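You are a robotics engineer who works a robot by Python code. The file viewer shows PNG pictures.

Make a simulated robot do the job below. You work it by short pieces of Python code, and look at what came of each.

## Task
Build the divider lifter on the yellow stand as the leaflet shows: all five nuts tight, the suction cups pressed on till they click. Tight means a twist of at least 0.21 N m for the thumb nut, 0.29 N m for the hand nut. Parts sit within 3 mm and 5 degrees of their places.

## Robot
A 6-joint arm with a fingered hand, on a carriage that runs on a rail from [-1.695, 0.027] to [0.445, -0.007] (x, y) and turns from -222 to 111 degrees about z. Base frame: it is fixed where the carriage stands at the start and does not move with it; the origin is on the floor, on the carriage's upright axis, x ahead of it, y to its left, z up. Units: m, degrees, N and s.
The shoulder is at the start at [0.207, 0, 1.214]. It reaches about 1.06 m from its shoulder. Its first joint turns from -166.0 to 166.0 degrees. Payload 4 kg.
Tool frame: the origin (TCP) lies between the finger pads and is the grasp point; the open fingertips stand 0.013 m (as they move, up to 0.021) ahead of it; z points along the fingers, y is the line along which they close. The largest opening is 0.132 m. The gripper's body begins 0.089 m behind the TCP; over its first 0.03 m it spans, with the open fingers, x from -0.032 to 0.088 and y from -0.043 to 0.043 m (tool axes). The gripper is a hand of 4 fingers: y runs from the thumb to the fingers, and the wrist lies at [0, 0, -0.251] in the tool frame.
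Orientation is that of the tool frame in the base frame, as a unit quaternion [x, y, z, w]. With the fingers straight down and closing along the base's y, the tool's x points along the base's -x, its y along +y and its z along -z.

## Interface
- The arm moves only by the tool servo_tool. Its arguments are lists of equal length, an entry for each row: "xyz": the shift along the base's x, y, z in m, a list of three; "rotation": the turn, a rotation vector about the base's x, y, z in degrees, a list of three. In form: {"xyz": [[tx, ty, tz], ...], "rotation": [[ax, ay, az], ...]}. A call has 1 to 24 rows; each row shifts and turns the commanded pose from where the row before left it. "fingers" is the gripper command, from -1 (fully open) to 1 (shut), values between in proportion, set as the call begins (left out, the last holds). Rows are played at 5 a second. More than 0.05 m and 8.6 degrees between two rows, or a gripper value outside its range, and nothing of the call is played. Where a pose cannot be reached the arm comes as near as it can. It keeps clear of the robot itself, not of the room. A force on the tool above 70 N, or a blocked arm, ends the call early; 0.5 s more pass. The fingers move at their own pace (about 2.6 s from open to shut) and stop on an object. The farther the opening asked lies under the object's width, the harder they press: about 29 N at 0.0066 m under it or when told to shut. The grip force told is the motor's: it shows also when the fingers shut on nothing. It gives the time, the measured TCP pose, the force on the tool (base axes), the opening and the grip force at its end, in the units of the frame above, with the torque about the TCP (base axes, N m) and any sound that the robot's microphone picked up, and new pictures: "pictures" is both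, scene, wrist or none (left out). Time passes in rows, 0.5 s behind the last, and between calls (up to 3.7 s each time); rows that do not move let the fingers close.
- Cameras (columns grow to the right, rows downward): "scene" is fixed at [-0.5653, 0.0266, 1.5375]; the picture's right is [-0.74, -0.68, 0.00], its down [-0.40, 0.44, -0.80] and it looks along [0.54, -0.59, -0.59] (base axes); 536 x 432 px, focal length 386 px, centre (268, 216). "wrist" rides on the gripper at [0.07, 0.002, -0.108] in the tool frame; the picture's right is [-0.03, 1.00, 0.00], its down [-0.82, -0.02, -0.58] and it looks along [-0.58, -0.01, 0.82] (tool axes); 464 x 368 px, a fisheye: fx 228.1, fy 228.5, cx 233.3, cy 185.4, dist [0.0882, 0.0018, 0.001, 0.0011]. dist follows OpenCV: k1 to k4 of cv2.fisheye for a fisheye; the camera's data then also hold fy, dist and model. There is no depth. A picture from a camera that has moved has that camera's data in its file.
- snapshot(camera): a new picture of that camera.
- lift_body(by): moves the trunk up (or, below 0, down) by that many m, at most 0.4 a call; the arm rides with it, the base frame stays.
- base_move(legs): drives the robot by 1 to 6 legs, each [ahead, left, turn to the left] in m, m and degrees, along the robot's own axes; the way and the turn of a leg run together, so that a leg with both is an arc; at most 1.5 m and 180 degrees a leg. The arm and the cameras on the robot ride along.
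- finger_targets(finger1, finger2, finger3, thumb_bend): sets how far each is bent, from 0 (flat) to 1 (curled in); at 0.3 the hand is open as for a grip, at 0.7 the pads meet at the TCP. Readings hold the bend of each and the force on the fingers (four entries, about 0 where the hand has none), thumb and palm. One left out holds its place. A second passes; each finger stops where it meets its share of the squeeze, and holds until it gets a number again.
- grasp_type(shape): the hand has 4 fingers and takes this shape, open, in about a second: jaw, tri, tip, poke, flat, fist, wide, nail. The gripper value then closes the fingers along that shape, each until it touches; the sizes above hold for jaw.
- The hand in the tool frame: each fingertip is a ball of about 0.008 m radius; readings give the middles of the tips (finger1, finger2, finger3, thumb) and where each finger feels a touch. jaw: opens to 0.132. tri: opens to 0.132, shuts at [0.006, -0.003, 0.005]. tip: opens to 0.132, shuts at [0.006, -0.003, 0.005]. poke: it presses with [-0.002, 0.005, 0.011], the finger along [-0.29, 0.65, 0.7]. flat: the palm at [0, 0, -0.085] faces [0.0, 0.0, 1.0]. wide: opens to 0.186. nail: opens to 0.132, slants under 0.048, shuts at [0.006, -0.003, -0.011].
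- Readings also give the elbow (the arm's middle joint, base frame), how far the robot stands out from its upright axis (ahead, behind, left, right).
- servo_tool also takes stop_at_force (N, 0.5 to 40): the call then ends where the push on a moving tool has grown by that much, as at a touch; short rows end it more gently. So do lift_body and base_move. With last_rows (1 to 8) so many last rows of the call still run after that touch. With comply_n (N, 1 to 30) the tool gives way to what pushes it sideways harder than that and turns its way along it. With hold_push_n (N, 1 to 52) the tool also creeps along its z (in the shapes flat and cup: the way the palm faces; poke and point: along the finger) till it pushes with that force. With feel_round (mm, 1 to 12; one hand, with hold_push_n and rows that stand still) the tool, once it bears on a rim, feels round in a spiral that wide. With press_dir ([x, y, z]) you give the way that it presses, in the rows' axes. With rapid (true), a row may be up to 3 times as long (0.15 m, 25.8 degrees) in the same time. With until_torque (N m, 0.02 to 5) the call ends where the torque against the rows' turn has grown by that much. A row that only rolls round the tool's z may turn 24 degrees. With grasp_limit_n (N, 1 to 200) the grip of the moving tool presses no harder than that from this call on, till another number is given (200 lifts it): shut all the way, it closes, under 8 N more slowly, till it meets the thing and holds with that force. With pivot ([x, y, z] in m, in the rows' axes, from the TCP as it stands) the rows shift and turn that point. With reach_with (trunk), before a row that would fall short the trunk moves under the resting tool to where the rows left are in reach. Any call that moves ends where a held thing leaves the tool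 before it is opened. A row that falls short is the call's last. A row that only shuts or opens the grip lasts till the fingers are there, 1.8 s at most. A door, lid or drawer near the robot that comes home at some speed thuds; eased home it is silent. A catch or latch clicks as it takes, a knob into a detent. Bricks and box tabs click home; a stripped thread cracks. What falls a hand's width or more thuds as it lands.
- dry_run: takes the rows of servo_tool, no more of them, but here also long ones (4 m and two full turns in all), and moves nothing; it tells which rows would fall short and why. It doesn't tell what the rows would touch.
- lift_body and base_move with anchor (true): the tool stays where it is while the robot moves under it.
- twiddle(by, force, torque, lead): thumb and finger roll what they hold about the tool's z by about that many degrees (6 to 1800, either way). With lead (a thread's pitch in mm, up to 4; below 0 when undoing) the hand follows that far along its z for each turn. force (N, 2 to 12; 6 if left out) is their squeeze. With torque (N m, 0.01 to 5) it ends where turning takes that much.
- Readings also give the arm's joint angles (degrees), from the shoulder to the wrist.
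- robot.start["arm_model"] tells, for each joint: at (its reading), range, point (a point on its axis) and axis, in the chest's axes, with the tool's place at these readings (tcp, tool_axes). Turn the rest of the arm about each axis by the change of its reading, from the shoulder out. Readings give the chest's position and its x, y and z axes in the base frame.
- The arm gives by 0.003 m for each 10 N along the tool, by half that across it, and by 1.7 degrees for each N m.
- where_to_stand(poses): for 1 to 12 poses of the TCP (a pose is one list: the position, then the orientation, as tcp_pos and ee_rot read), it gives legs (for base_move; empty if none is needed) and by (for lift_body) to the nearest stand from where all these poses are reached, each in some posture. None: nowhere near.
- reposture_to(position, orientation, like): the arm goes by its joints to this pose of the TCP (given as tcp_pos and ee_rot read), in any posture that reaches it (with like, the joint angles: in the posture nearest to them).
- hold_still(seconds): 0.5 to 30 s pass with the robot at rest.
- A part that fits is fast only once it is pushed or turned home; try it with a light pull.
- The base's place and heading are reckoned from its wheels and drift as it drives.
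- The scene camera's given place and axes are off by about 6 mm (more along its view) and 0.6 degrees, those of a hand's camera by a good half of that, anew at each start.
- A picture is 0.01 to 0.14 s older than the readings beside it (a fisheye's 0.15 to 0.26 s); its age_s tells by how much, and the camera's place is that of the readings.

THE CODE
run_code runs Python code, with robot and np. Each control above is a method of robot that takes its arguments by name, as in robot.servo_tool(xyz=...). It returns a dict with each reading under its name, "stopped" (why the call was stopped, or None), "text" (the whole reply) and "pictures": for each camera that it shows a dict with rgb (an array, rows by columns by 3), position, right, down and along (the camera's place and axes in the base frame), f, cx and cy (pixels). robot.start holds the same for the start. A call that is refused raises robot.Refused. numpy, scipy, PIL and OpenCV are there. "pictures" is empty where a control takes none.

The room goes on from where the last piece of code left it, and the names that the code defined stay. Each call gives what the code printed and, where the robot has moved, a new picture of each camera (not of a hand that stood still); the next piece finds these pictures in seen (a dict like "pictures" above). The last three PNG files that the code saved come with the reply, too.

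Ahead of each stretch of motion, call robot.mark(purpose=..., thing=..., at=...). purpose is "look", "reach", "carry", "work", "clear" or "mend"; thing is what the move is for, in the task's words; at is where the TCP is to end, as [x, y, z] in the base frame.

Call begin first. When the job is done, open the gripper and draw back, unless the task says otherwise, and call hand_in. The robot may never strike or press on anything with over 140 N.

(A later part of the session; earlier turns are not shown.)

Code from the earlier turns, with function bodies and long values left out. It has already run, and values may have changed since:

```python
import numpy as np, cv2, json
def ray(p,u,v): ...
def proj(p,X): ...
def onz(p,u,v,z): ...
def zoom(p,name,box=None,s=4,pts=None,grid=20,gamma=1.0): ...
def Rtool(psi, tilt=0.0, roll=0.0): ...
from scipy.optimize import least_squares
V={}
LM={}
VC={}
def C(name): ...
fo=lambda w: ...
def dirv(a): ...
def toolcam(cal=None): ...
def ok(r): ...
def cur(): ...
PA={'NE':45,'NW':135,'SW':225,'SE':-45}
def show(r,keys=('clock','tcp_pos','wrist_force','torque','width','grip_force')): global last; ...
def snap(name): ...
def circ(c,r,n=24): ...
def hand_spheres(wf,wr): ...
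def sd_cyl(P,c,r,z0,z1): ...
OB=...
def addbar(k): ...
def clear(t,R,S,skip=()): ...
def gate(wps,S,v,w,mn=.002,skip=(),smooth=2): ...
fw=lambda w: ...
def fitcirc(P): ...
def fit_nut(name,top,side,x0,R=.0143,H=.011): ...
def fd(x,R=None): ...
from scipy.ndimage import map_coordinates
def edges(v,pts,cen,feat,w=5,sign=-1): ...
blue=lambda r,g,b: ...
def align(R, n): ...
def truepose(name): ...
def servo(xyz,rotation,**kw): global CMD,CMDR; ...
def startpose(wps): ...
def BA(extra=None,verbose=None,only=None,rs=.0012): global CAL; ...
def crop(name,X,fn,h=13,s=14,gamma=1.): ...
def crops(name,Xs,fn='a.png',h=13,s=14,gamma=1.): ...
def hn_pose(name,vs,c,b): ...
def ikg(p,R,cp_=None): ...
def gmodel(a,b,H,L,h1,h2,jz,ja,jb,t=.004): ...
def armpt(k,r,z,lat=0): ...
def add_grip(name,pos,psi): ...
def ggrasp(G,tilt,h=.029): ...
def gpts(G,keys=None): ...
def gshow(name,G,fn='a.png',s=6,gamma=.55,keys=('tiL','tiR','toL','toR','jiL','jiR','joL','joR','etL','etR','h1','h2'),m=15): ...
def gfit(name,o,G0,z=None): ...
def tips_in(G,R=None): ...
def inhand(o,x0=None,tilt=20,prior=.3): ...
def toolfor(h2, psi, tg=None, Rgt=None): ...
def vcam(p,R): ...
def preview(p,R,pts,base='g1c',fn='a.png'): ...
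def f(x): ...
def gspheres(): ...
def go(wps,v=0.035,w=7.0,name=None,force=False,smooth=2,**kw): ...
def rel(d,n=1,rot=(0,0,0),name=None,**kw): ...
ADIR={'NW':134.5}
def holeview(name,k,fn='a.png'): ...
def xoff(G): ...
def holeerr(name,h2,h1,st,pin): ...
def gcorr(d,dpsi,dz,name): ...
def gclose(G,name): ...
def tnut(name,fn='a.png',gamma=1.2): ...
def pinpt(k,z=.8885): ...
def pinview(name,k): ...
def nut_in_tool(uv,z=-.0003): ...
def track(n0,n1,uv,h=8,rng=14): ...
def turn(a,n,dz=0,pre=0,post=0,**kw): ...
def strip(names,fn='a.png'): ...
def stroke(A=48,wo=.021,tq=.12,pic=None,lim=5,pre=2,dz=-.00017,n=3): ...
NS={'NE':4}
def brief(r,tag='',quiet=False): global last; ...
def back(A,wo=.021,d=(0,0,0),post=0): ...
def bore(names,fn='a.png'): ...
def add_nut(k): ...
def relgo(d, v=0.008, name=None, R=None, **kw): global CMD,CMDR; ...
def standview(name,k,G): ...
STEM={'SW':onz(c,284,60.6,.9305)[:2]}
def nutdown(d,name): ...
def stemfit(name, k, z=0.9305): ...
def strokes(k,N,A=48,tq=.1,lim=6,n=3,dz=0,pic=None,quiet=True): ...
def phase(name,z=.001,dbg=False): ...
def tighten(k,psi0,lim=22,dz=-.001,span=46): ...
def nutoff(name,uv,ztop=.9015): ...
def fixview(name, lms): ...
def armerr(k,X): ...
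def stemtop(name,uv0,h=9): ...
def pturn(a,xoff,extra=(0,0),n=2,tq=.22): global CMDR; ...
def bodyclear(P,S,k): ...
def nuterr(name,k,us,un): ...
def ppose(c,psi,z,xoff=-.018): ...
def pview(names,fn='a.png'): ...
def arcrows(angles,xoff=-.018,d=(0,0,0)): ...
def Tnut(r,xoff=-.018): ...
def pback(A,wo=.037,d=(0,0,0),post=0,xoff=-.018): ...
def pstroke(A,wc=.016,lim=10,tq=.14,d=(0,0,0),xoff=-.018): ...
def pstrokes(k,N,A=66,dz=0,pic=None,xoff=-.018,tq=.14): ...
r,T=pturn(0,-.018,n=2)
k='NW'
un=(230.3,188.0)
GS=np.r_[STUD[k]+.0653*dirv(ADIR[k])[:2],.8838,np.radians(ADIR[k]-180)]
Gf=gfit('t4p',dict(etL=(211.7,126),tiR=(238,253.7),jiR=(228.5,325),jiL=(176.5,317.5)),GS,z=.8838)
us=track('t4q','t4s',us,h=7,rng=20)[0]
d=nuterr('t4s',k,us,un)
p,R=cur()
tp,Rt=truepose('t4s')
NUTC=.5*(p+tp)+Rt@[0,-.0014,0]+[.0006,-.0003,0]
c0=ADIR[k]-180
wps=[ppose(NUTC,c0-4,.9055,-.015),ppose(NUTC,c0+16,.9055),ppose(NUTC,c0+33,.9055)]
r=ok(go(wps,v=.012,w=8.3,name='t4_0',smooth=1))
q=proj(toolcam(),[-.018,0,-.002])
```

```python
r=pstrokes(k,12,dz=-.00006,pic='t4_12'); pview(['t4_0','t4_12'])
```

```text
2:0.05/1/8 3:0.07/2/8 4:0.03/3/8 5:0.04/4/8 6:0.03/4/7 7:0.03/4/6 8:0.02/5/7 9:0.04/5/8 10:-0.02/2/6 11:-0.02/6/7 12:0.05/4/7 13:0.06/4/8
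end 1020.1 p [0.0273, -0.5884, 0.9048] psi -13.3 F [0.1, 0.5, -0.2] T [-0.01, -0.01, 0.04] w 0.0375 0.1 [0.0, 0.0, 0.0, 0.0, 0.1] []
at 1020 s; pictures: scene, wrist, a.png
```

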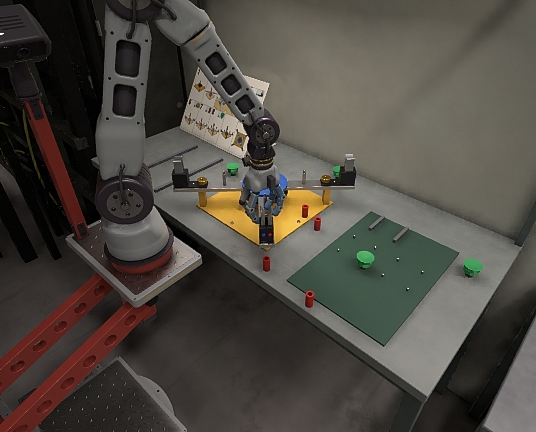

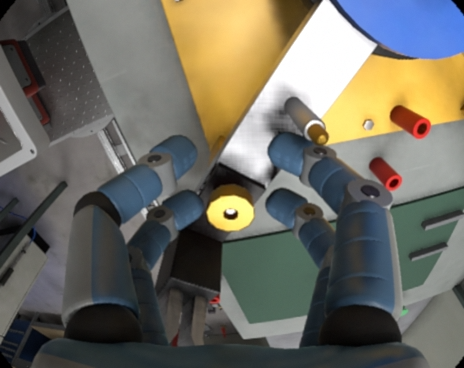

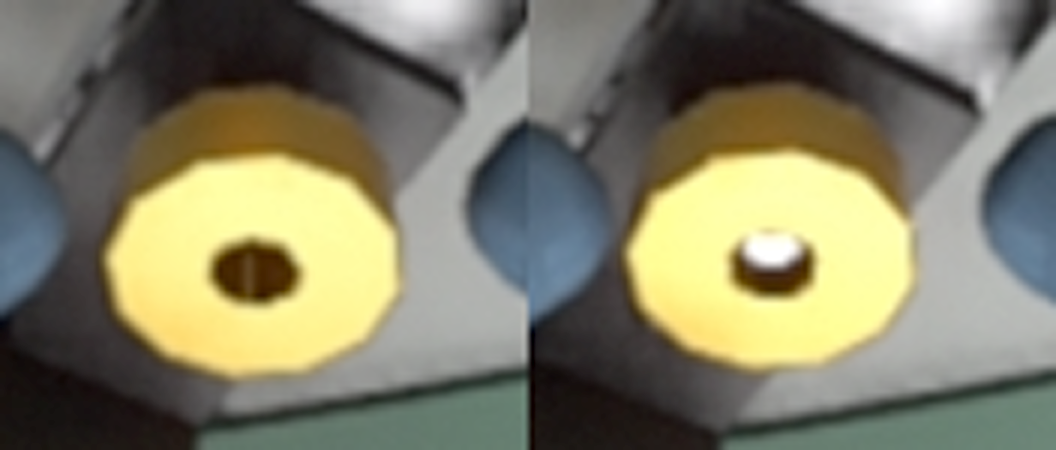

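```python
p,R=cur(); d=R@[-.0016,-.001,0]; d[2]=0
r=brief(servo([d.tolist()],[[0,0,0]]),'shift')
r=pstrokes(k,15,dz=-.0001,pic='t4_27'); pview(['t4_0','t4_12','t4_27'])
```

```text
shift 1020.6 p [0.0247, -0.5876, 0.9044] psi -13.3 F [0.9, 0.3, 0.2] T [0.01, 0.0, -0.01] w 0.0375 0.0 [0.1, 0.0, 0.1, 0.0, 0.0] []
turn 1088.7 p [0.0148, -0.6002, 0.9028] psi -70.6 F [1.1, -0.1, -1.7] T [-0.03, 0.0, 0.04] w 0.0174 0.0 [0.0, 8.8, 9.5, 0.0, 0.0] ['stopped in row 9: the torque grew by the amount asked; the commanded pose is now the measured one']
14:0.02/3/7 15:0.02/5/8 16:0.06/3/7 17:0.04/2/7 18:0.05/3/8 19:0.07/1/3 20:0.02/5/6 21:0.02/3/7 22:0.01/4/8 23:0.06/2/7 24:0.05/2/9 25:0.06/2/9
end 1088.7 p [0.0148, -0.6002, 0.9028] psi -70.6 F [1.1, -0.1, -1.7] T [-0.03, 0.0, 0.04] w 0.0174 0.0 [0.0, 8.8, 9.5, 0.0, 0.0] ['stopped in row 9: the torque grew by the amount asked; the commanded pose is now the measured one']
at 1089 s; pictures: scene, wrist, a.png
```

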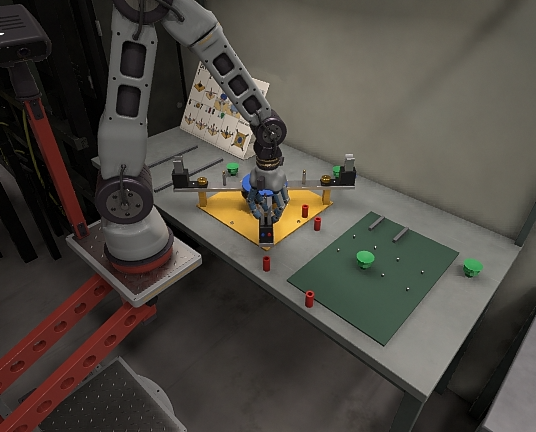

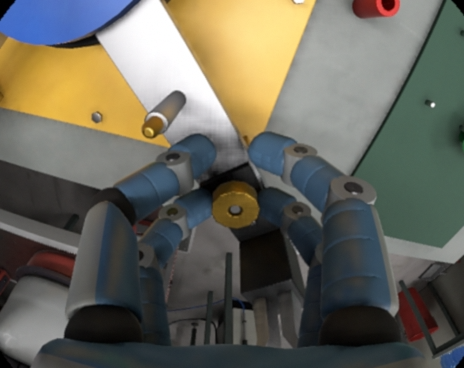

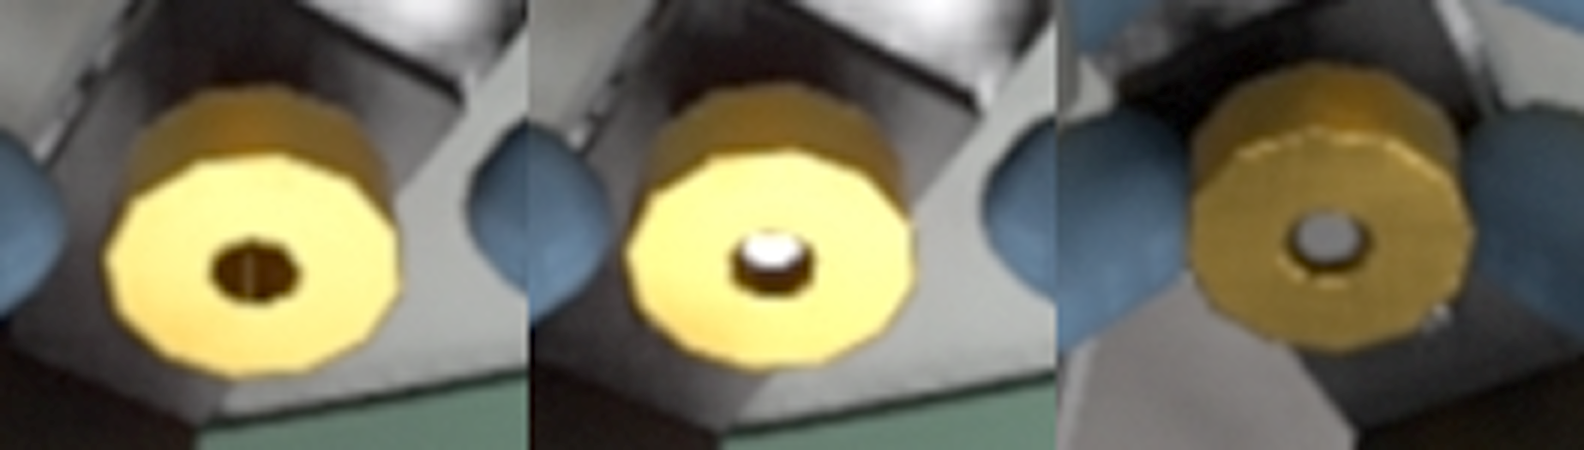

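```python
r=pback(45); r=brief(turn(0,1,fingers=1,grasp_limit_n=200),'pinch')
for i in range(12):
    r,T=pturn(-4 if i<1 or T<.18 else -3,-.018)
    if T>.31 or r['stopped'] or np.linalg.norm(r['wrist_force'])>12: break
r,T=pturn(0,-.018,n=2); snap('t4_t'); print(r['fingertips']); pview(['t4_27','t4_t'],'b.png')
crops('t4_t',[LM['scrN'],LM['scrW'],armpt('NW',.1243,.9305),armpt('NW',.1945,.9018)],h=14,s=12)
```

```text
pinch 1095.8 p [0.0253, -0.5903, 0.9033] psi -25.8 F [0.8, 0.1, -2.1] T [-0.02, -0.03, 0.09] w 0.0086 29.2 [0.0, 25.1, 25.9, 0.0, 0.0] []
Tnut 0.21 1096.5 p [0.0234, -0.5921, 0.9044] psi -29.5 F [0.1, 2.7, -2.3] T [0.01, -0.05, 0.17] w 0.0086 29.3 [0.0, 25.6, 29.3, 0.1, 0.0] []
Tnut 0.28 1097.1 p [0.0238, -0.5927, 0.9035] psi -32.4 F [-1.5, 4.0, -0.6] T [0.04, -0.02, 0.23] w 0.0086 28.4 [0.0, 25.8, 29.7, 0.1, 0.0] []
Tnut 0.34 1097.8 p [0.0243, -0.5939, 0.9038] psi -35.4 F [1.2, 2.5, -2.7] T [-0.01, -0.05, 0.29] w 0.0086 28.9 [0.0, 26.9, 29.2, 0.0, 0.0] []
Tnut 0.32 1098.2 p [0.0243, -0.5939, 0.9038] psi -35.4 F [1.7, 1.8, -3.2] T [-0.03, -0.05, 0.28] w 0.0086 28.1 [0.1, 26.8, 29.4, 0.0, 0.0] []
[[0.0183, 0.0039, 0.0041], [-0.0176, 0.0182, 0.0054], [-0.0181, -0.0198, 0.0044], [0.0193, -0.0044, 0.0034]]
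[[126.7, 30.2], [364.3, 72.7], [264.0, 110.6], [232.8, 209.5]]
at 1098 s; pictures: scene, wrist, b.png, a.png
```

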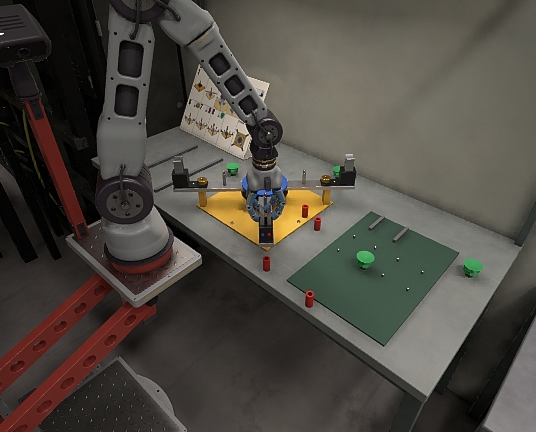

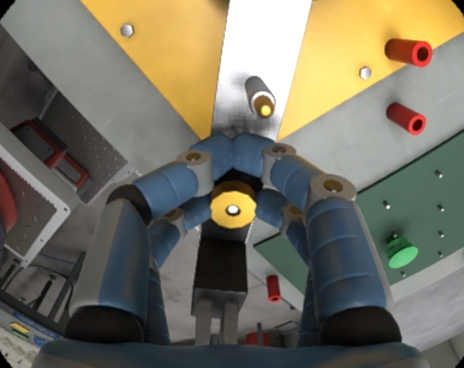

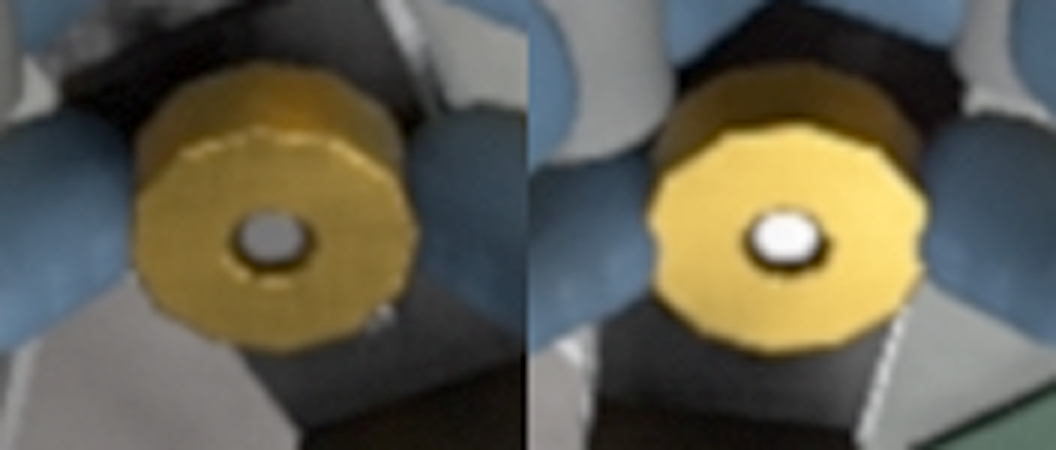

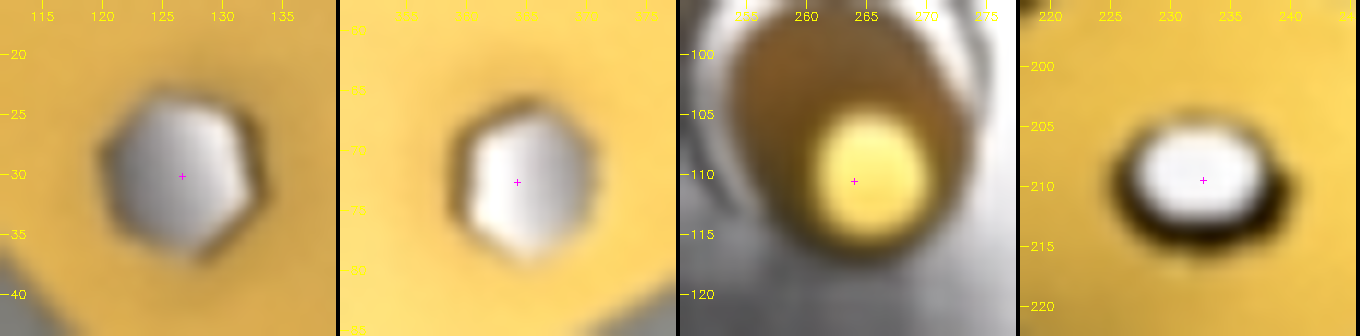

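```python
fixview('t4_t',dict(scrN=(126.3,30.2),scrW=(365.3,72.9))); c=C('t4_t'); armerr('NW',onz(c,232.7,210,.9018)); armerr('NW',onz(c,265.3,110.2,.9305)); VC.pop('t4_t')
add_nut('NW')
zoom(V['t4_t'],'a.png',(370,25,450,150),8,grid=5,gamma=.8)
SLV={'sl1':np.array([.005,-.7547,.8455]),'sl2':np.array([-.057,-.738,.8375]),'sl3':np.array([-.061,-.5095,.8375]),'sl4':np.array([-.2187,-.4911,.8375])}
for n,X in SLV.items(): OB[n]=(lambda X:lambda P: sd_cyl(P,X,.0105,X[2]-.037,X[2]))(X)
for k_ in PA: STEM[k_]=armpt(k_,.1243,0)[:2]
def spose(X,zp,psi,tilt=0,xo=.018):
    R=Rtool(psi,tilt); return np.r_[X[:2],zp]-R@[xo,0,.0045],R
S=hand_spheres(.036,.036)
for n in('sl1','sl2','sl4'):
    out=[]
    for psi in range(-210,91,20):
        t,R=spose(SLV[n],SLV[n][2]-.011,psi); c_=min(clear(t+[0,0,z],R,S,skip=(n,'table','plate')+(('sl1',) if n=='sl2' else ()))[0] for z in(0,.03,.06,.1))
        out.append('%d:%.0f%s'%(psi,c_[0]*1e3,c_[1][:5] if c_[0]<.012 else ''))
    print(n,' '.join(out))
for k_ in PA:
    out=[]
    for psi in range(-270,91,20):
        t,R=spose(STEM[k_],.9085,psi); c_=clear(t,R,S,skip=('stem'+k_,'bar'+k_))[0]
        out.append('%d:%.0f%s'%(psi,c_[0]*1e3,c_[1][:4] if c_[0]<.008 else ''))
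    print(k_,' '.join(out))
```

```text
fix mm [ 0.1  0.1 -1. ] deg [ 0.02 -0.02 -0.02] {'scrN': [126.3, 30.2], 'scrW': [365.3, 72.9]}
NW r 0.1940 angle off -0.08 deg = -0.3 mm
NW r 0.1238 angle off 0.03 deg = 0.1 mm
sl1 -210:-6disc -190:-14barSW -170:-16barSW -150:-12barSW -130:-7barSW -110:-8disc -90:-0disc -70:0sl2 -50:-1sl2 -30:8stemS -10:14 10:1barSW 30:-6barSW 50:-11barSW 70:-16barSW 90:-16barSW
sl2 -210:50 -190:40 -170:36 -150:40 -130:48 -110:53 -90:63 -70:55 -50:57 -30:54 -10:61 10:56 30:49 50:44 70:37 90:37
sl4 -210:91 -190:101 -170:92 -150:83 -130:82 -110:89 -90:93 -70:100 -50:98 -30:86 -10:82 10:88 30:103 50:100 70:93 90:89
NE -270:7disc -250:10 -230:16 -210:17 -190:8 -170:4tnNE -150:10 -130:17 -110:6tnNE -90:5tnNE -70:12 -50:16 -30:14 -10:8disc 10:7disc 30:8 50:10 70:7disc 90:7disc
NW -270:7disc -250:7disc -230:11 -210:8 -190:7disc -170:8 -150:14 -130:17 -110:13 -90:7tnNW -70:8 -50:19 -30:13 -10:6tnNW 10:9 30:18 50:17 70:10 90:7disc
SW -270:6tnSW -250:13 -230:16 -210:14 -190:8disc -170:7disc -150:8 -130:10 -110:7disc -90:7disc -70:10 -50:16 -30:17 -10:8 10:5tnSW 30:12 50:17 70:7tnSW 90:6tnSW
SE -270:5tnSE -250:6tnSE -230:18 -210:10 -190:4tnSE -170:8 -150:17 -130:16 -110:10 -90:7disc -70:7disc -50:11 -30:8 -10:7disc 10:8 30:14 50:16 70:12 90:5tnSE
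at 1098 s; pictures: a.png
```

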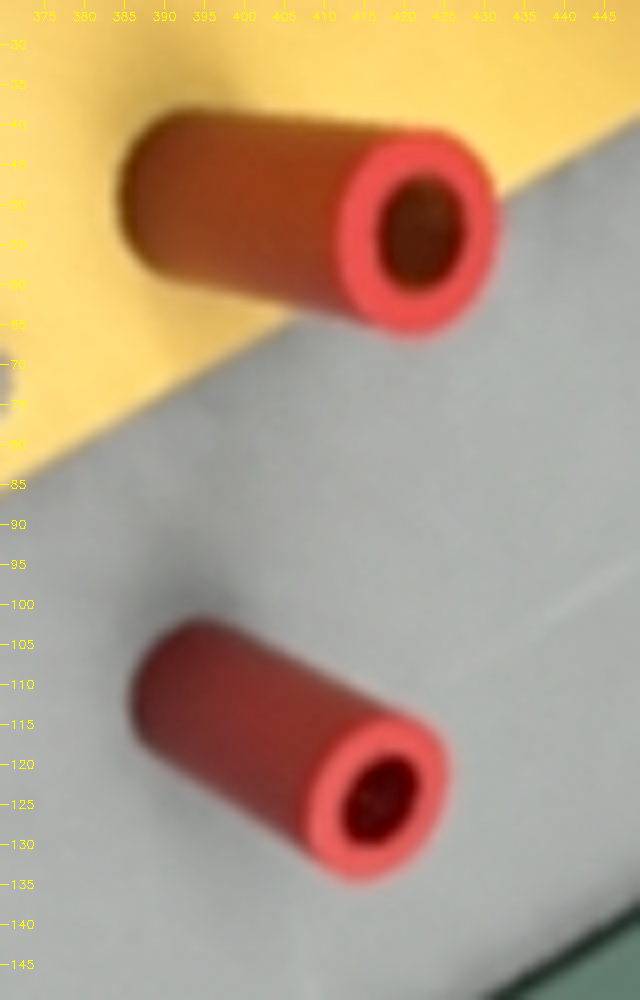

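```python
n='sl2'; pg,Rg=spose(SLV[n],SLV[n][2]-.011,-35)
p0,R0=cur(); S=hand_spheres(.04,.04)
wps=[(p0+[-.002,-.003,.05],R0),(np.array([-.04,-.68,.945]),Rg),(pg+[0,0,.06],Rg),(pg+[0,0,.028],Rg)]
gate(wps,S,.028,7,mn=.003,skip=('tnNW','studNW','barNW','gNWb'))
robot.mark(purpose='clear',thing='thumb nut',at=(p0+[0,0,.05]).tolist())
r=ok(rel([0,0,0],1,fingers=fo(.04))); snap('t4_done'); CMD=None
robot.mark(purpose='reach',thing='sleeve',at=pg.tolist())
r=ok(go(wps,v=.028,w=7,name='v2h'))
def redtop(name,X,show_=None):
    # centre of the sleeve's top face, from the bright ring near its predicted place
    c=C(name); q=proj(c,X); v=V[name]; F=lambda r,g,b: r
    pts=proj(c,circ(X,.0055,16)); e=edges(v,pts,q,F,w=5,sign=1)
    for _ in range(2):
        P=np.array([onz(c,*u_,X[2]) for u_ in e]); cc,rr,sd=fitcirc(P); X=np.r_[cc,X[2]]; q=proj(c,X)
        e=edges(v,proj(c,circ(X,rr,16)),q,F,w=2.5,sign=1)
    P=np.array([onz(c,*u_,X[2]) for u_ in e]); cc,rr,sd=fitcirc(P); X=np.r_[cc,X[2]]
    print('top',np.round(X,4),'bore r %.4f sd %.4f'%(rr,sd),'uv',np.round(proj(c,X),1))
    if show_: zoom(v,show_,(q[0]-40,q[1]-50,q[0]+40,q[1]+30),8,pts=np.vstack([e,proj(c,X)]),grid=5,gamma=.9)
    return X
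X=redtop('v2h',SLV[n],'a.png')
```

```text
clearance 0.0161 sl2 row 10 of 11
1100.2 [0.0243, -0.5938, 0.9037] [0.9, -0.5, -0.3] [0.01, -0.04, -0.02] 0.0417 0.0 psi -34.80 z [ 0.006 -0.006] q [32.0, 9.6, 0.0, 139.0, 0.9, 31.3, 3.0] m-cmd [ 1.5 -2.7  0.9]
   | mean force: [0.17, 0.56, 0.12]
1103.1 [-0.0715, -0.7276, 0.8598] [-0.9, -0.6, -0.8] [-0.05, 0.01, 0.02] 0.0416 0.1 psi -36.36 z [-0.004  0.006] q [32.8, 30.5, 0.0, 112.9, -0.8, 36.9, 5.2] m-cmd [0.2 0.1 0.6]
   | mean force: [-0.23, 0.1, -0.46]
   err mm [0.2 0.1 0.8]
top [-0.0591 -0.7372  0.8375] bore r 0.0058 sd 0.0001 uv [232.2 144.3]
at 1103 s; pictures: scene, wrist, a.png
```

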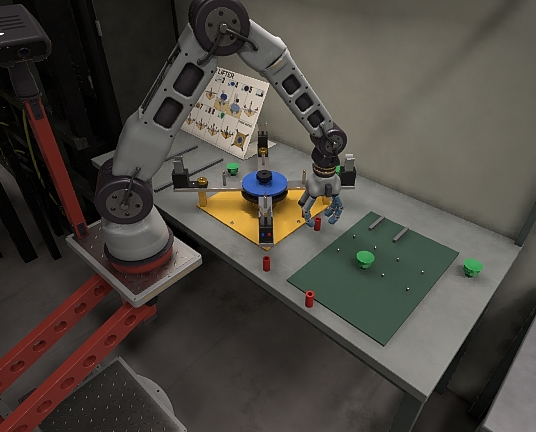

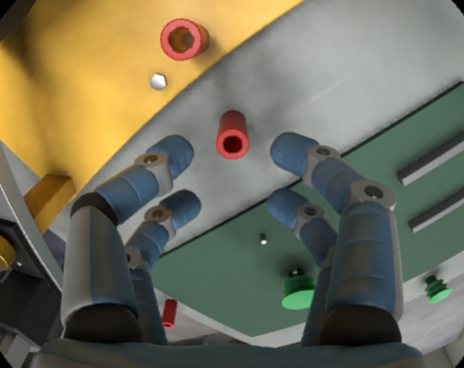

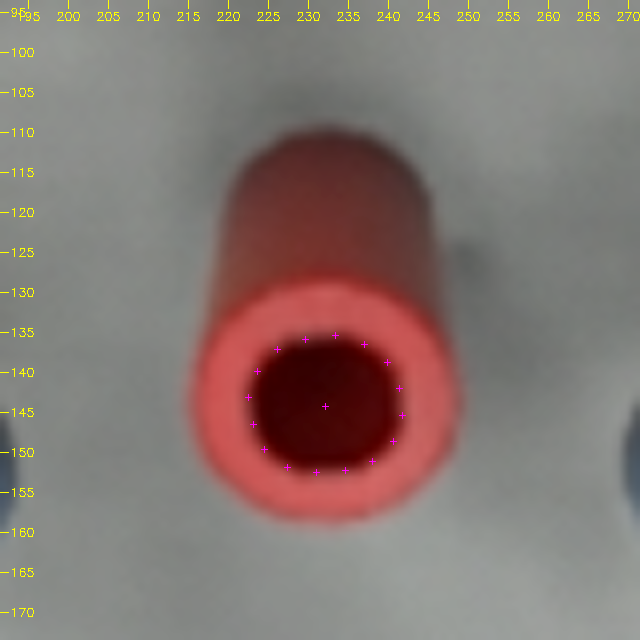

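```python
def sdown(hname,X,R,name,xo=.018,depth=.011):
    global CMD
    tp,_=truepose(hname); pg=np.r_[X[:2],X[2]-depth]-R@[xo,0,.0045]; d=pg-tp; print('d',np.round(d,4))
    CMD=None; p,_=cur()
    ok(go([(p+d*[1,1,.45],R),(p+d,R)],v=.008,name=name))
    X2=redtop(name,X,'a.png'); tp,Rt=truepose(name); e=Rt.T@(X2-[0,0,depth]-tp)-[xo,0,.0045]; print('sleeve - pinch, tool mm',np.round(e*1e3,1)); return X2,e
X2,e=sdown('v2h',X,Rg,'v2g')
```

```text
d [-0.0028  0.0017 -0.0288]
1104.8 [-0.0731, -0.7266, 0.8282] [0.7, -0.1, -0.1] [0.0, -0.04, -0.01] 0.0416 0.0 psi -34.91 z [-0.001  0.003] q [33.4, 33.5, 0.0, 113.7, -0.1, 32.9, 2.6] m-cmd [ 1.2 -0.7 -2.8]
   | mean force: [-0.25, -0.11, -0.01]
   err mm [ 1.2 -0.7 -2.8]
top [-0.058  -0.7384  0.8375] bore r 0.0058 sd 0.0001 uv [232.8 163.3]
sleeve - pinch, tool mm [ 1.5  0.6 -2.7]
at 1105 s; pictures: scene, wrist, a.png
```

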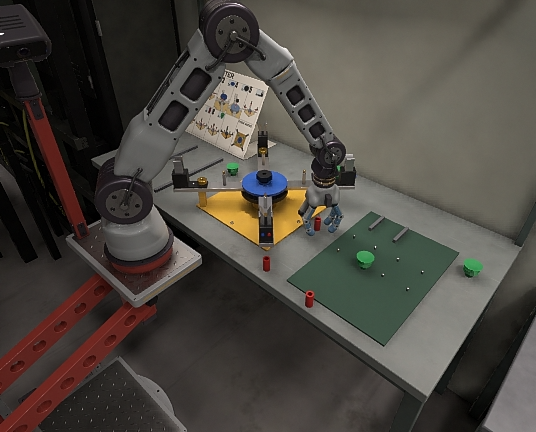

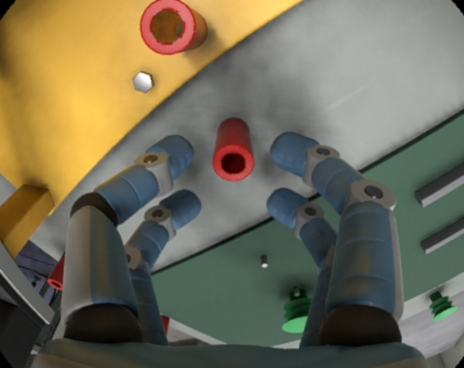

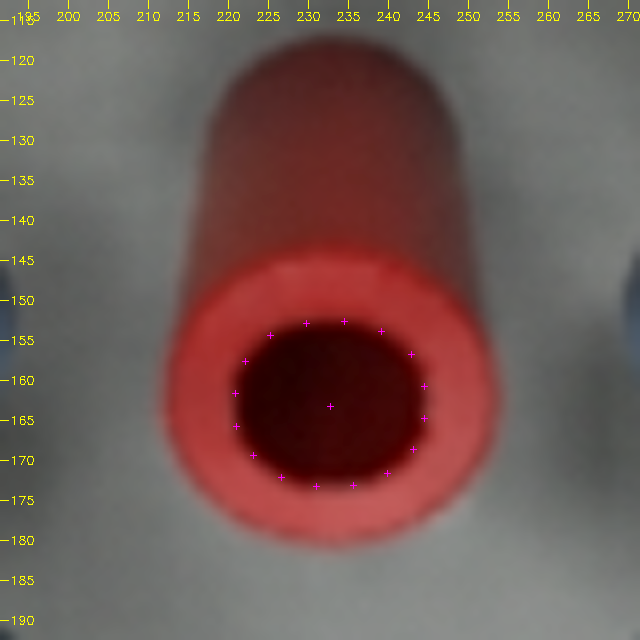

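```python
p,R=cur(); d=R@[.0007,0,0]
r=servo([d.tolist()]+[[0,0,0]]*5,[[0,0,0]]*6,fingers=fo(.006),grasp_limit_n=10); ok(brief(r,'pinch')); r=brief(turn(0,2),'hold'); print(r['fingertips']); snap('v2c')
def spix(name,fn='a.png',box=(185,95,280,195),pts=None): zoom(V[name],fn,box,9,pts=pts,grid=5,gamma=.9)
spix('v2c')
```

```text
pinch 1106.8 p [-0.0731, -0.7267, 0.8282] psi -34.9 F [0.0, -0.1, 0.2] T [-0.02, 0.0, 0.0] w 0.0135 9.9 [8.2, 0.1, 0.0, 0.0, 8.3] []
hold 1107.3 p [-0.0731, -0.7267, 0.8282] psi -34.9 F [-0.6, -0.7, -0.2] T [-0.01, 0.02, -0.01] w 0.0135 10.0 [8.2, 0.0, 0.0, 0.0, 8.3] []
[[0.0181, 0.0153, 0.0048], [-0.0183, 0.0051, 0.0025], [-0.0171, -0.0062, 0.0021], [0.0186, -0.0152, 0.0048]]
at 1107 s; pictures: scene, wrist, a.png
```

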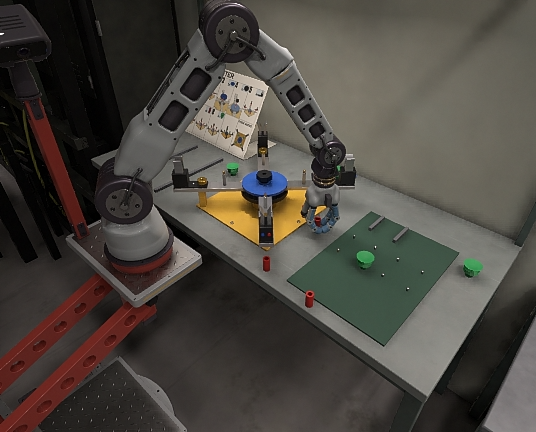

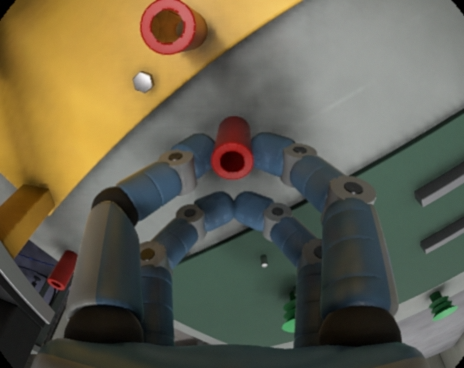

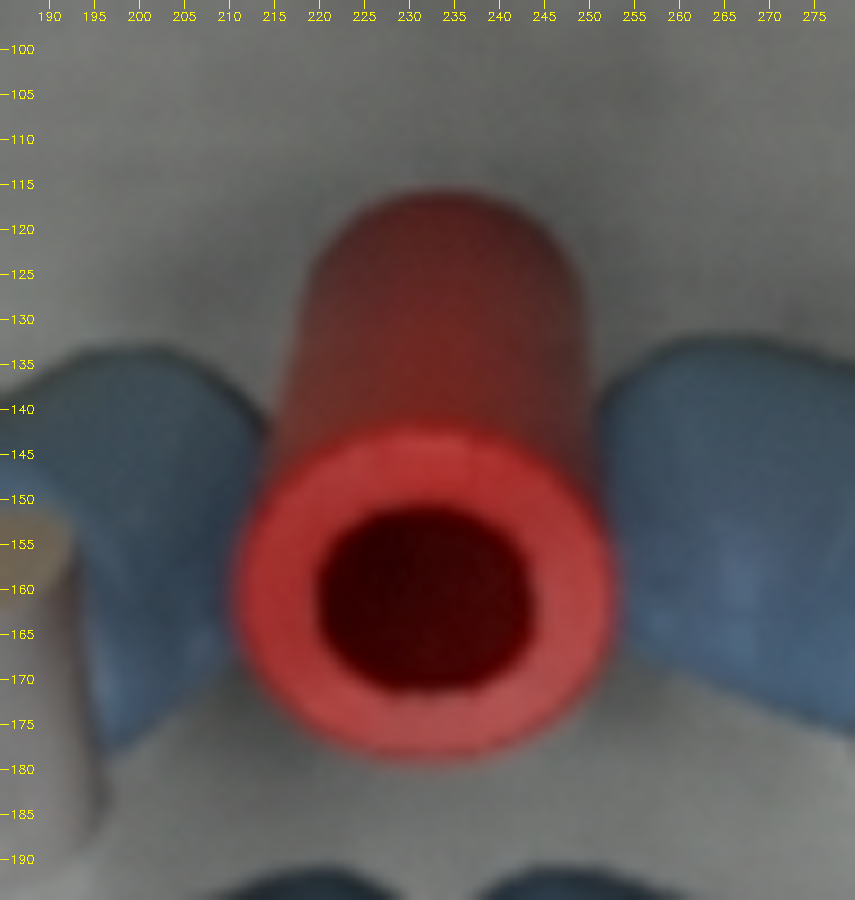

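```python
from PIL import Image
Image.fromarray(seen['scene']['rgb']).resize((1072,864),Image.LANCZOS).save('b.png')
Image.fromarray(seen['wrist']['rgb']).resize((928,736),Image.LANCZOS).save('a.png')
print(cur())
print({k:v for k,v in last.items() if k not in('pictures','text')})
```

```text
(array([-0.0731, -0.7267,  0.8282]), array([[ 0.82  , -0.5723, -0.0013],
       [-0.5723, -0.82  ,  0.0025],
       [-0.0025, -0.0013, -1.    ]]))
{'stopped': None, 'clock': 1107.3, 'tcp_pos': [-0.0731, -0.7267, 0.8282], 'ee_rot': [0.954, -0.3, -0.001, -0.001], 'wrist_force': [-0.6, -0.7, -0.2], 'mean force': [0.44, -0.3, -0.25], 'torque': [-0.01, 0.02, -0.01], 'width': 0.0135, 'grip_force': 10.0, 'shape': 'tip', 'bend': [0.66, 0.72, 0.72, 0.65], 'finger forces': [8.2, 0.0, 0.0, 0.0, 8.3, 0.0], 'fingertips': [[0.0181, 0.0153, 0.0048], [-0.0183, 0.0051, 0.0025], [-0.0171, -0.0062, 0.0021], [0.0186, -0.0152, 0.0048]], 'touch': [[0.0203, 0.0099, 0.0053], None, None, [0.0201, -0.0084, 0.0049]], 'joint angles': [33.4, 33.5, 0.0, 113.7, -0.1, 32.8, 2.6], 'elbow': [0.0534, -0.5282, 1.3747], "joints allow a turn about the tool's z of": [170.0, -170.0], 'trunk travel left (down, up)': [-0.359, 0.269], 'robot x, y, heading': [0.1898, -0.0019, -89.2], 'stands out': [0.785, 0.3, 0.487, 2.12], 'chest position': [0.1977, -0.3004, 1.0434], 'chest axes': [[0.0159, -0.9999, 0.0], [0.9999, 0.0159, 0.0], [0.0, 0.0, 1.0]]}
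at 1107 s; pictures: b.png, a.png
```

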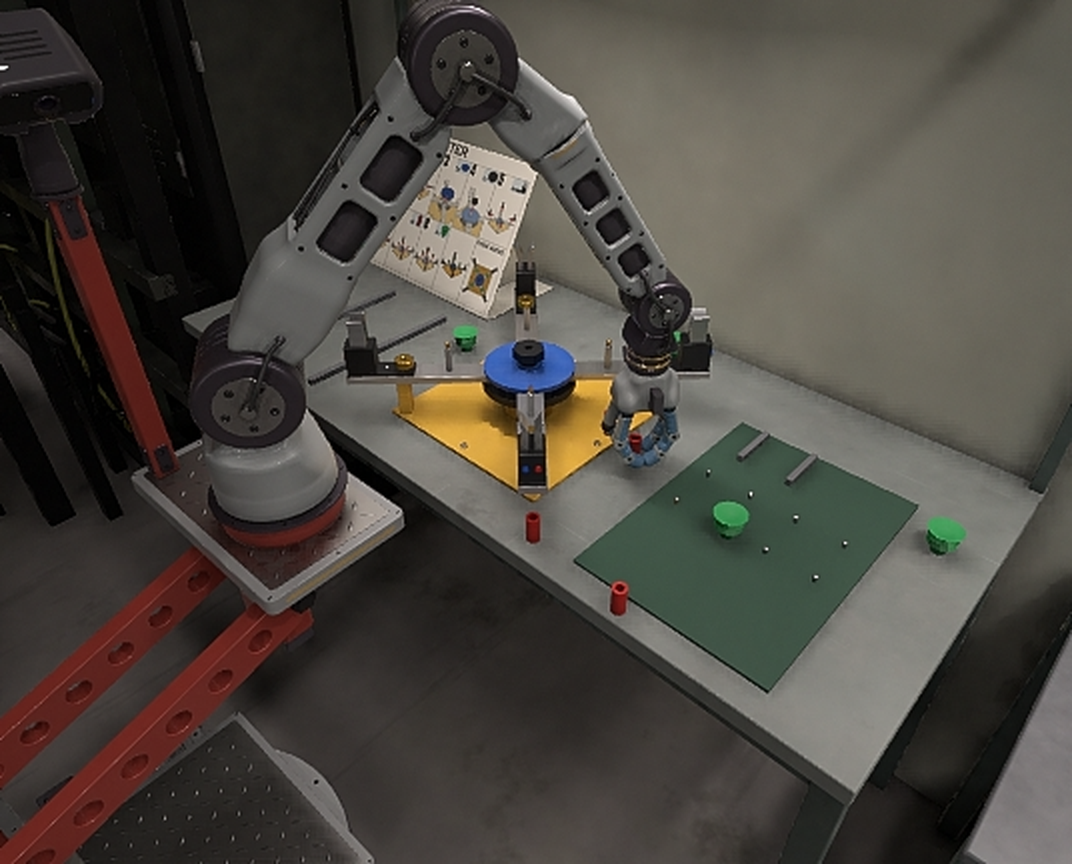

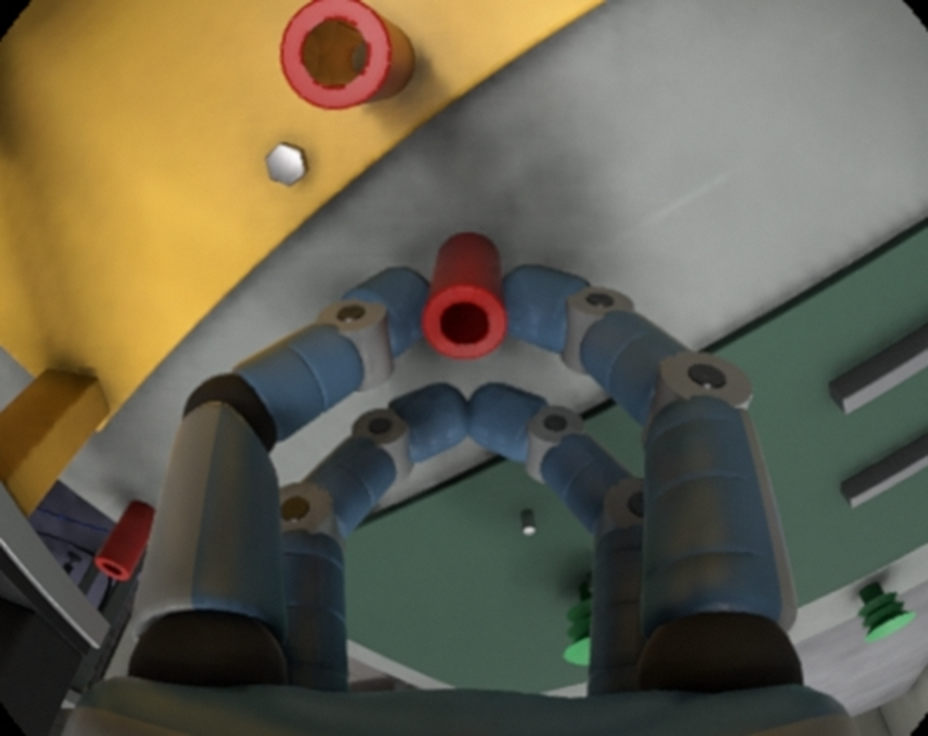

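```python
tc=toolcam()
red=lambda r,g,b: r-.5*(g+b)
def slv_pts(x,r=.010,h=.037,rb=.0058):
    T=x[:3]; ax=np.array([x[3],x[4],1.]); ax/=np.linalg.norm(ax)
    e1=np.cross([0,1,0],ax); e1/=np.linalg.norm(e1); e2=np.cross(ax,e1)
    ring=lambda c,r_,a: c+r_*(np.outer(np.cos(np.radians(a)),e1)+np.outer(np.sin(np.radians(a)),e2))
    return T,T+h*ax,ring
def fitsleeve(name,x0=None,fn='a.png',r=.010,h=.037,rb=.0058,sig=.05):
    v=V[name]; x=np.array([.0195,0,-.008,0,0]) if x0 is None else np.array(x0,float)
    for w in (4,2.5,2):
        T,B,ring=slv_pts(x)
        e1=edges(v,proj(tc,ring(T,rb,np.arange(0,360,20))),proj(tc,T),lambda r,g,b:r,w=w,sign=1)
        e2=edges(v,proj(tc,ring(T,r,np.arange(100,261,16))),proj(tc,T),red,w=w,sign=-1)
        e3=edges(v,proj(tc,ring(B,r,np.arange(-66,67,12))),proj(tc,B),red,w=w,sign=-1)
        def dist(e,c,r_,ax):
            P=np.array([(lambda o,d:o+d*((c-o)@ax)/(d@ax))(*ray(tc,*u)) for u in e]); return (np.linalg.norm(P-c,axis=1)-r_)/.0002
        def f(y):
            T,B,_=slv_pts(y); ax=(B-T)/h
            return np.r_[dist(e1,T,y[5],ax),dist(e2,T,r,ax),dist(e3,B,r,ax),y[3:5]/sig]
        s=least_squares(f,np.r_[x[:5],rb],x_scale=[.001]*3+[.03]*2+[.001],loss='soft_l1'); x=s.x[:5]; rb=s.x[5]
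    T,B,ring=slv_pts(x)
    print(name,'top',np.round(T*1e3,1),'bottom',np.round(B*1e3,1),'bore %.1f'%(rb*2e3),'rms %.2f'%np.sqrt(np.mean(s.fun**2)))
    if fn: zoom(v,fn,(195,100,270,190),9,pts=np.vstack([e1,e2,e3]),grid=5,gamma=.9)
    return x,T,B
x,T,B=fitsleeve('v2c')
x,T,B=fitsleeve('v2c',sig=.002,fn=None)
print(truepose('v2c')[0])
OB.pop('sl2',None)
def withsleeve(S,T,B): return np.vstack([S,[[*(T+(B-T)*t),.0105] for t in np.linspace(.2,.8,4)]])
S=withsleeve(hand_spheres(.016,.0),T,B)
R=Rtool(-40); p,R0=cur()
tip=np.r_[STEM['SW'],.9305]
ph=tip+[0,0,.02]-R@(B+[.007,0,0])
print(ph)
wps=[(p+[0,0,.05],R0),(p+[.02,-.015,.125],R0),(ph+[-.03,.025,.008],R),(ph,R)]
gate(wps,S,.025,6,mn=-1,skip=('table',))
for k in range(len(wps)): print(clear(*wps[k],S)[:3])
```

```text
v2c top [ 21.1   0.1 -10.3] bottom [21.2  1.  26.7] bore 11.5 rms 0.50
v2c top [ 21.4   0.2 -10.8] bottom [21.4  0.8 26.2] bore 11.5 rms 1.43
[-0.0737 -0.7267  0.8284]
[ 0.0339 -0.7897  0.9767]
clearance 0.0175 stemSW row 11 of 12
[(np.float64(0.0436), 'sl1'), (np.float64(0.0478), 'table'), (np.float64(0.0547), 'plate')]
[(np.float64(0.0834), 'sl1'), (np.float64(0.0853), 'gSWj'), (np.float64(0.0881), 'barSW')]
[(np.float64(0.0441), 'stemSW'), (np.float64(0.0784), 'barSW'), (np.float64(0.0799), 'gSWj')]
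[(np.float64(0.0175), 'stemSW'), (np.float64(0.0664), 'barSW'), (np.float64(0.0684), 'tnSW')]
at 1107 s; pictures: a.png
```

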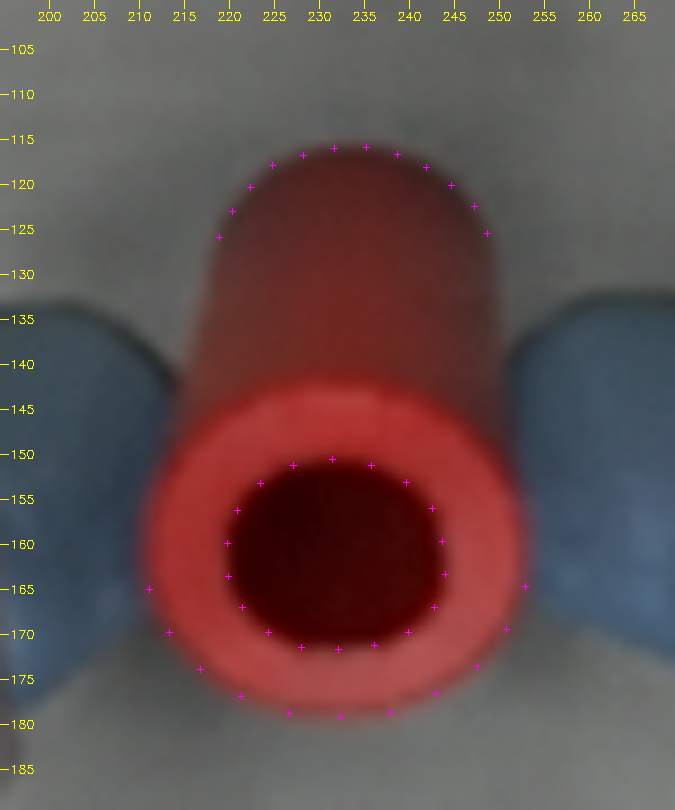

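```python
x,T,B=fitsleeve('v2c',fn=None)
robot.mark(purpose='carry',thing='red sleeve to its stem',at=[round(float(v),4) for v in np.r_[STEM['SW'],.8825]-R@B])
CMD=None
r=ok(go(wps,v=.022,w=6,name='v2v'))
x,T,B=fitsleeve('v2v',x0=x,fn=None)
zoom(V['v2v'],'a.png',None,2,pts=np.array([proj(C('v2v'),X) for X in [tip,np.r_[STEM['SW'],.8825]]+[LM[k] for k in('scrN','scrW','scrS','scrE')]]))
spix('v2v','b.png',(195,70,275,190),pts=np.array([proj(C('v2v'),X) for X in [tip,np.r_[STEM['SW'],.8825]]]))
```

```text
v2c top [ 21.1   0.1 -10.3] bottom [21.2  1.  26.7] bore 11.5 rms 0.50
1110.4 [0.0306, -0.791, 0.9809] [-0.7, 0.7, 0.2] [0.03, 0.01, 0.02] 0.0142 4.8 psi -39.73 z [-0.001 -0.004] q [19.7, 21.2, 0.0, 105.7, 0.0, 52.8, 20.9] m-cmd [-2.3 -0.9  2.9]
   | mean force: [-0.12, -0.4, -0.26]
   | touch: [[0.02, 0.0106, 0.0051], -, -, [0.0201, -0.0092, 0.0055]]
   err mm [-3.3 -1.3  4.2]
code87:8: RuntimeWarning: invalid value encountered in divide
  lo,hi=max(i-6,0),min(i+7,len(g)); ww=np.maximum(g[lo:hi]-.3*g[i],0); out.append(q+d*(s[lo:hi]@ww)/ww.sum())
Traceback (most recent call last):
  File "code234", line 6, in <module>
    x,T,B=fitsleeve('v2v',x0=x,fn=None)
          ~~~~~~~~~^^^^^^^^^^^^^^^^^^^^
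  File "code233", line 21, in fitsleeve
    s=least_squares(f,np.r_[x[:5],rb],x_scale=[.001]*3+[.03]*2+[.001],loss='soft_l1'); x=s.x[:5]; rb=s.x[5]
ValueError: Residuals are not finite in the initial point.
at 1110 s; pictures: scene, wrist
```

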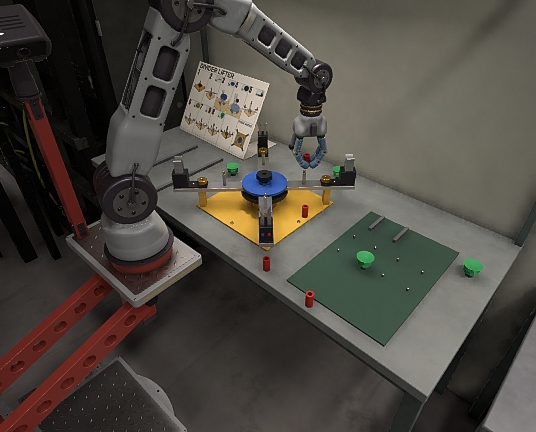

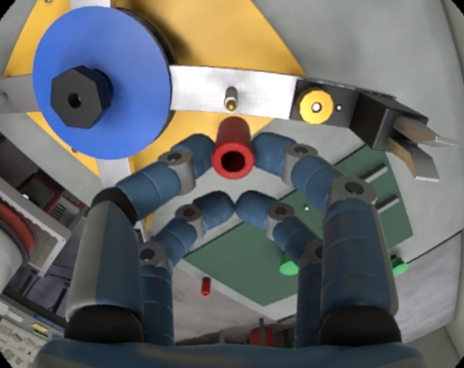

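```python
def edges(v,pts,cen,feat,w=5,sign=-1):
    F=feat(*[v['rgb'][...,i].astype(float) for i in range(3)]); out=[]
    for q in pts:
        d=(q-cen)/np.linalg.norm(q-cen); s=np.arange(-w,w+.01,.25); S_=q+np.outer(s,d)
        pr=map_coordinates(F,[S_[:,1],S_[:,0]],order=3); g=sign*np.gradient(pr); i=g.argmax()
        if g[i]<=0: continue
        lo,hi=max(i-6,0),min(i+7,len(g)); ww=np.maximum(g[lo:hi]-.3*g[i],0); out.append(q+d*(s[lo:hi]@ww)/ww.sum())
    return np.array(out)
red=lambda r,g,b: 100*(r-g)/(r+g+20)
x,T,B=fitsleeve('v2c',fn=None)
x,T,B=fitsleeve('v2v',x0=x,fn='c.png')
zoom(V['v2v'],'a.png',None,2,pts=np.array([proj(C('v2v'),X) for X in [tip,np.r_[STEM['SW'],.8825]]+[LM[k] for k in('scrN','scrW','scrS','scrE')]]))
spix('v2v','b.png',(195,70,275,190),pts=np.array([proj(C('v2v'),X) for X in [tip,np.r_[STEM['SW'],.8825]]]))
print(last['finger forces'],last['fingertips'])
```

```text
v2c top [ 21.7   0.1 -11.3] bottom [21.3  1.  25.6] bore 11.4 rms 0.66
v2v top [20.   0.5 -8.2] bottom [20.2  0.8 28.8] bore 11.7 rms 0.78
[4.0, 0.0, 0.1, 0.0, 4.1, 0.0] [[0.0186, 0.0163, 0.0049], [-0.0175, 0.0077, 0.0025], [-0.0179, -0.0069, 0.0027], [0.0186, -0.0152, 0.0048]]
at 1110 s; pictures: c.png, a.png, b.png
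```

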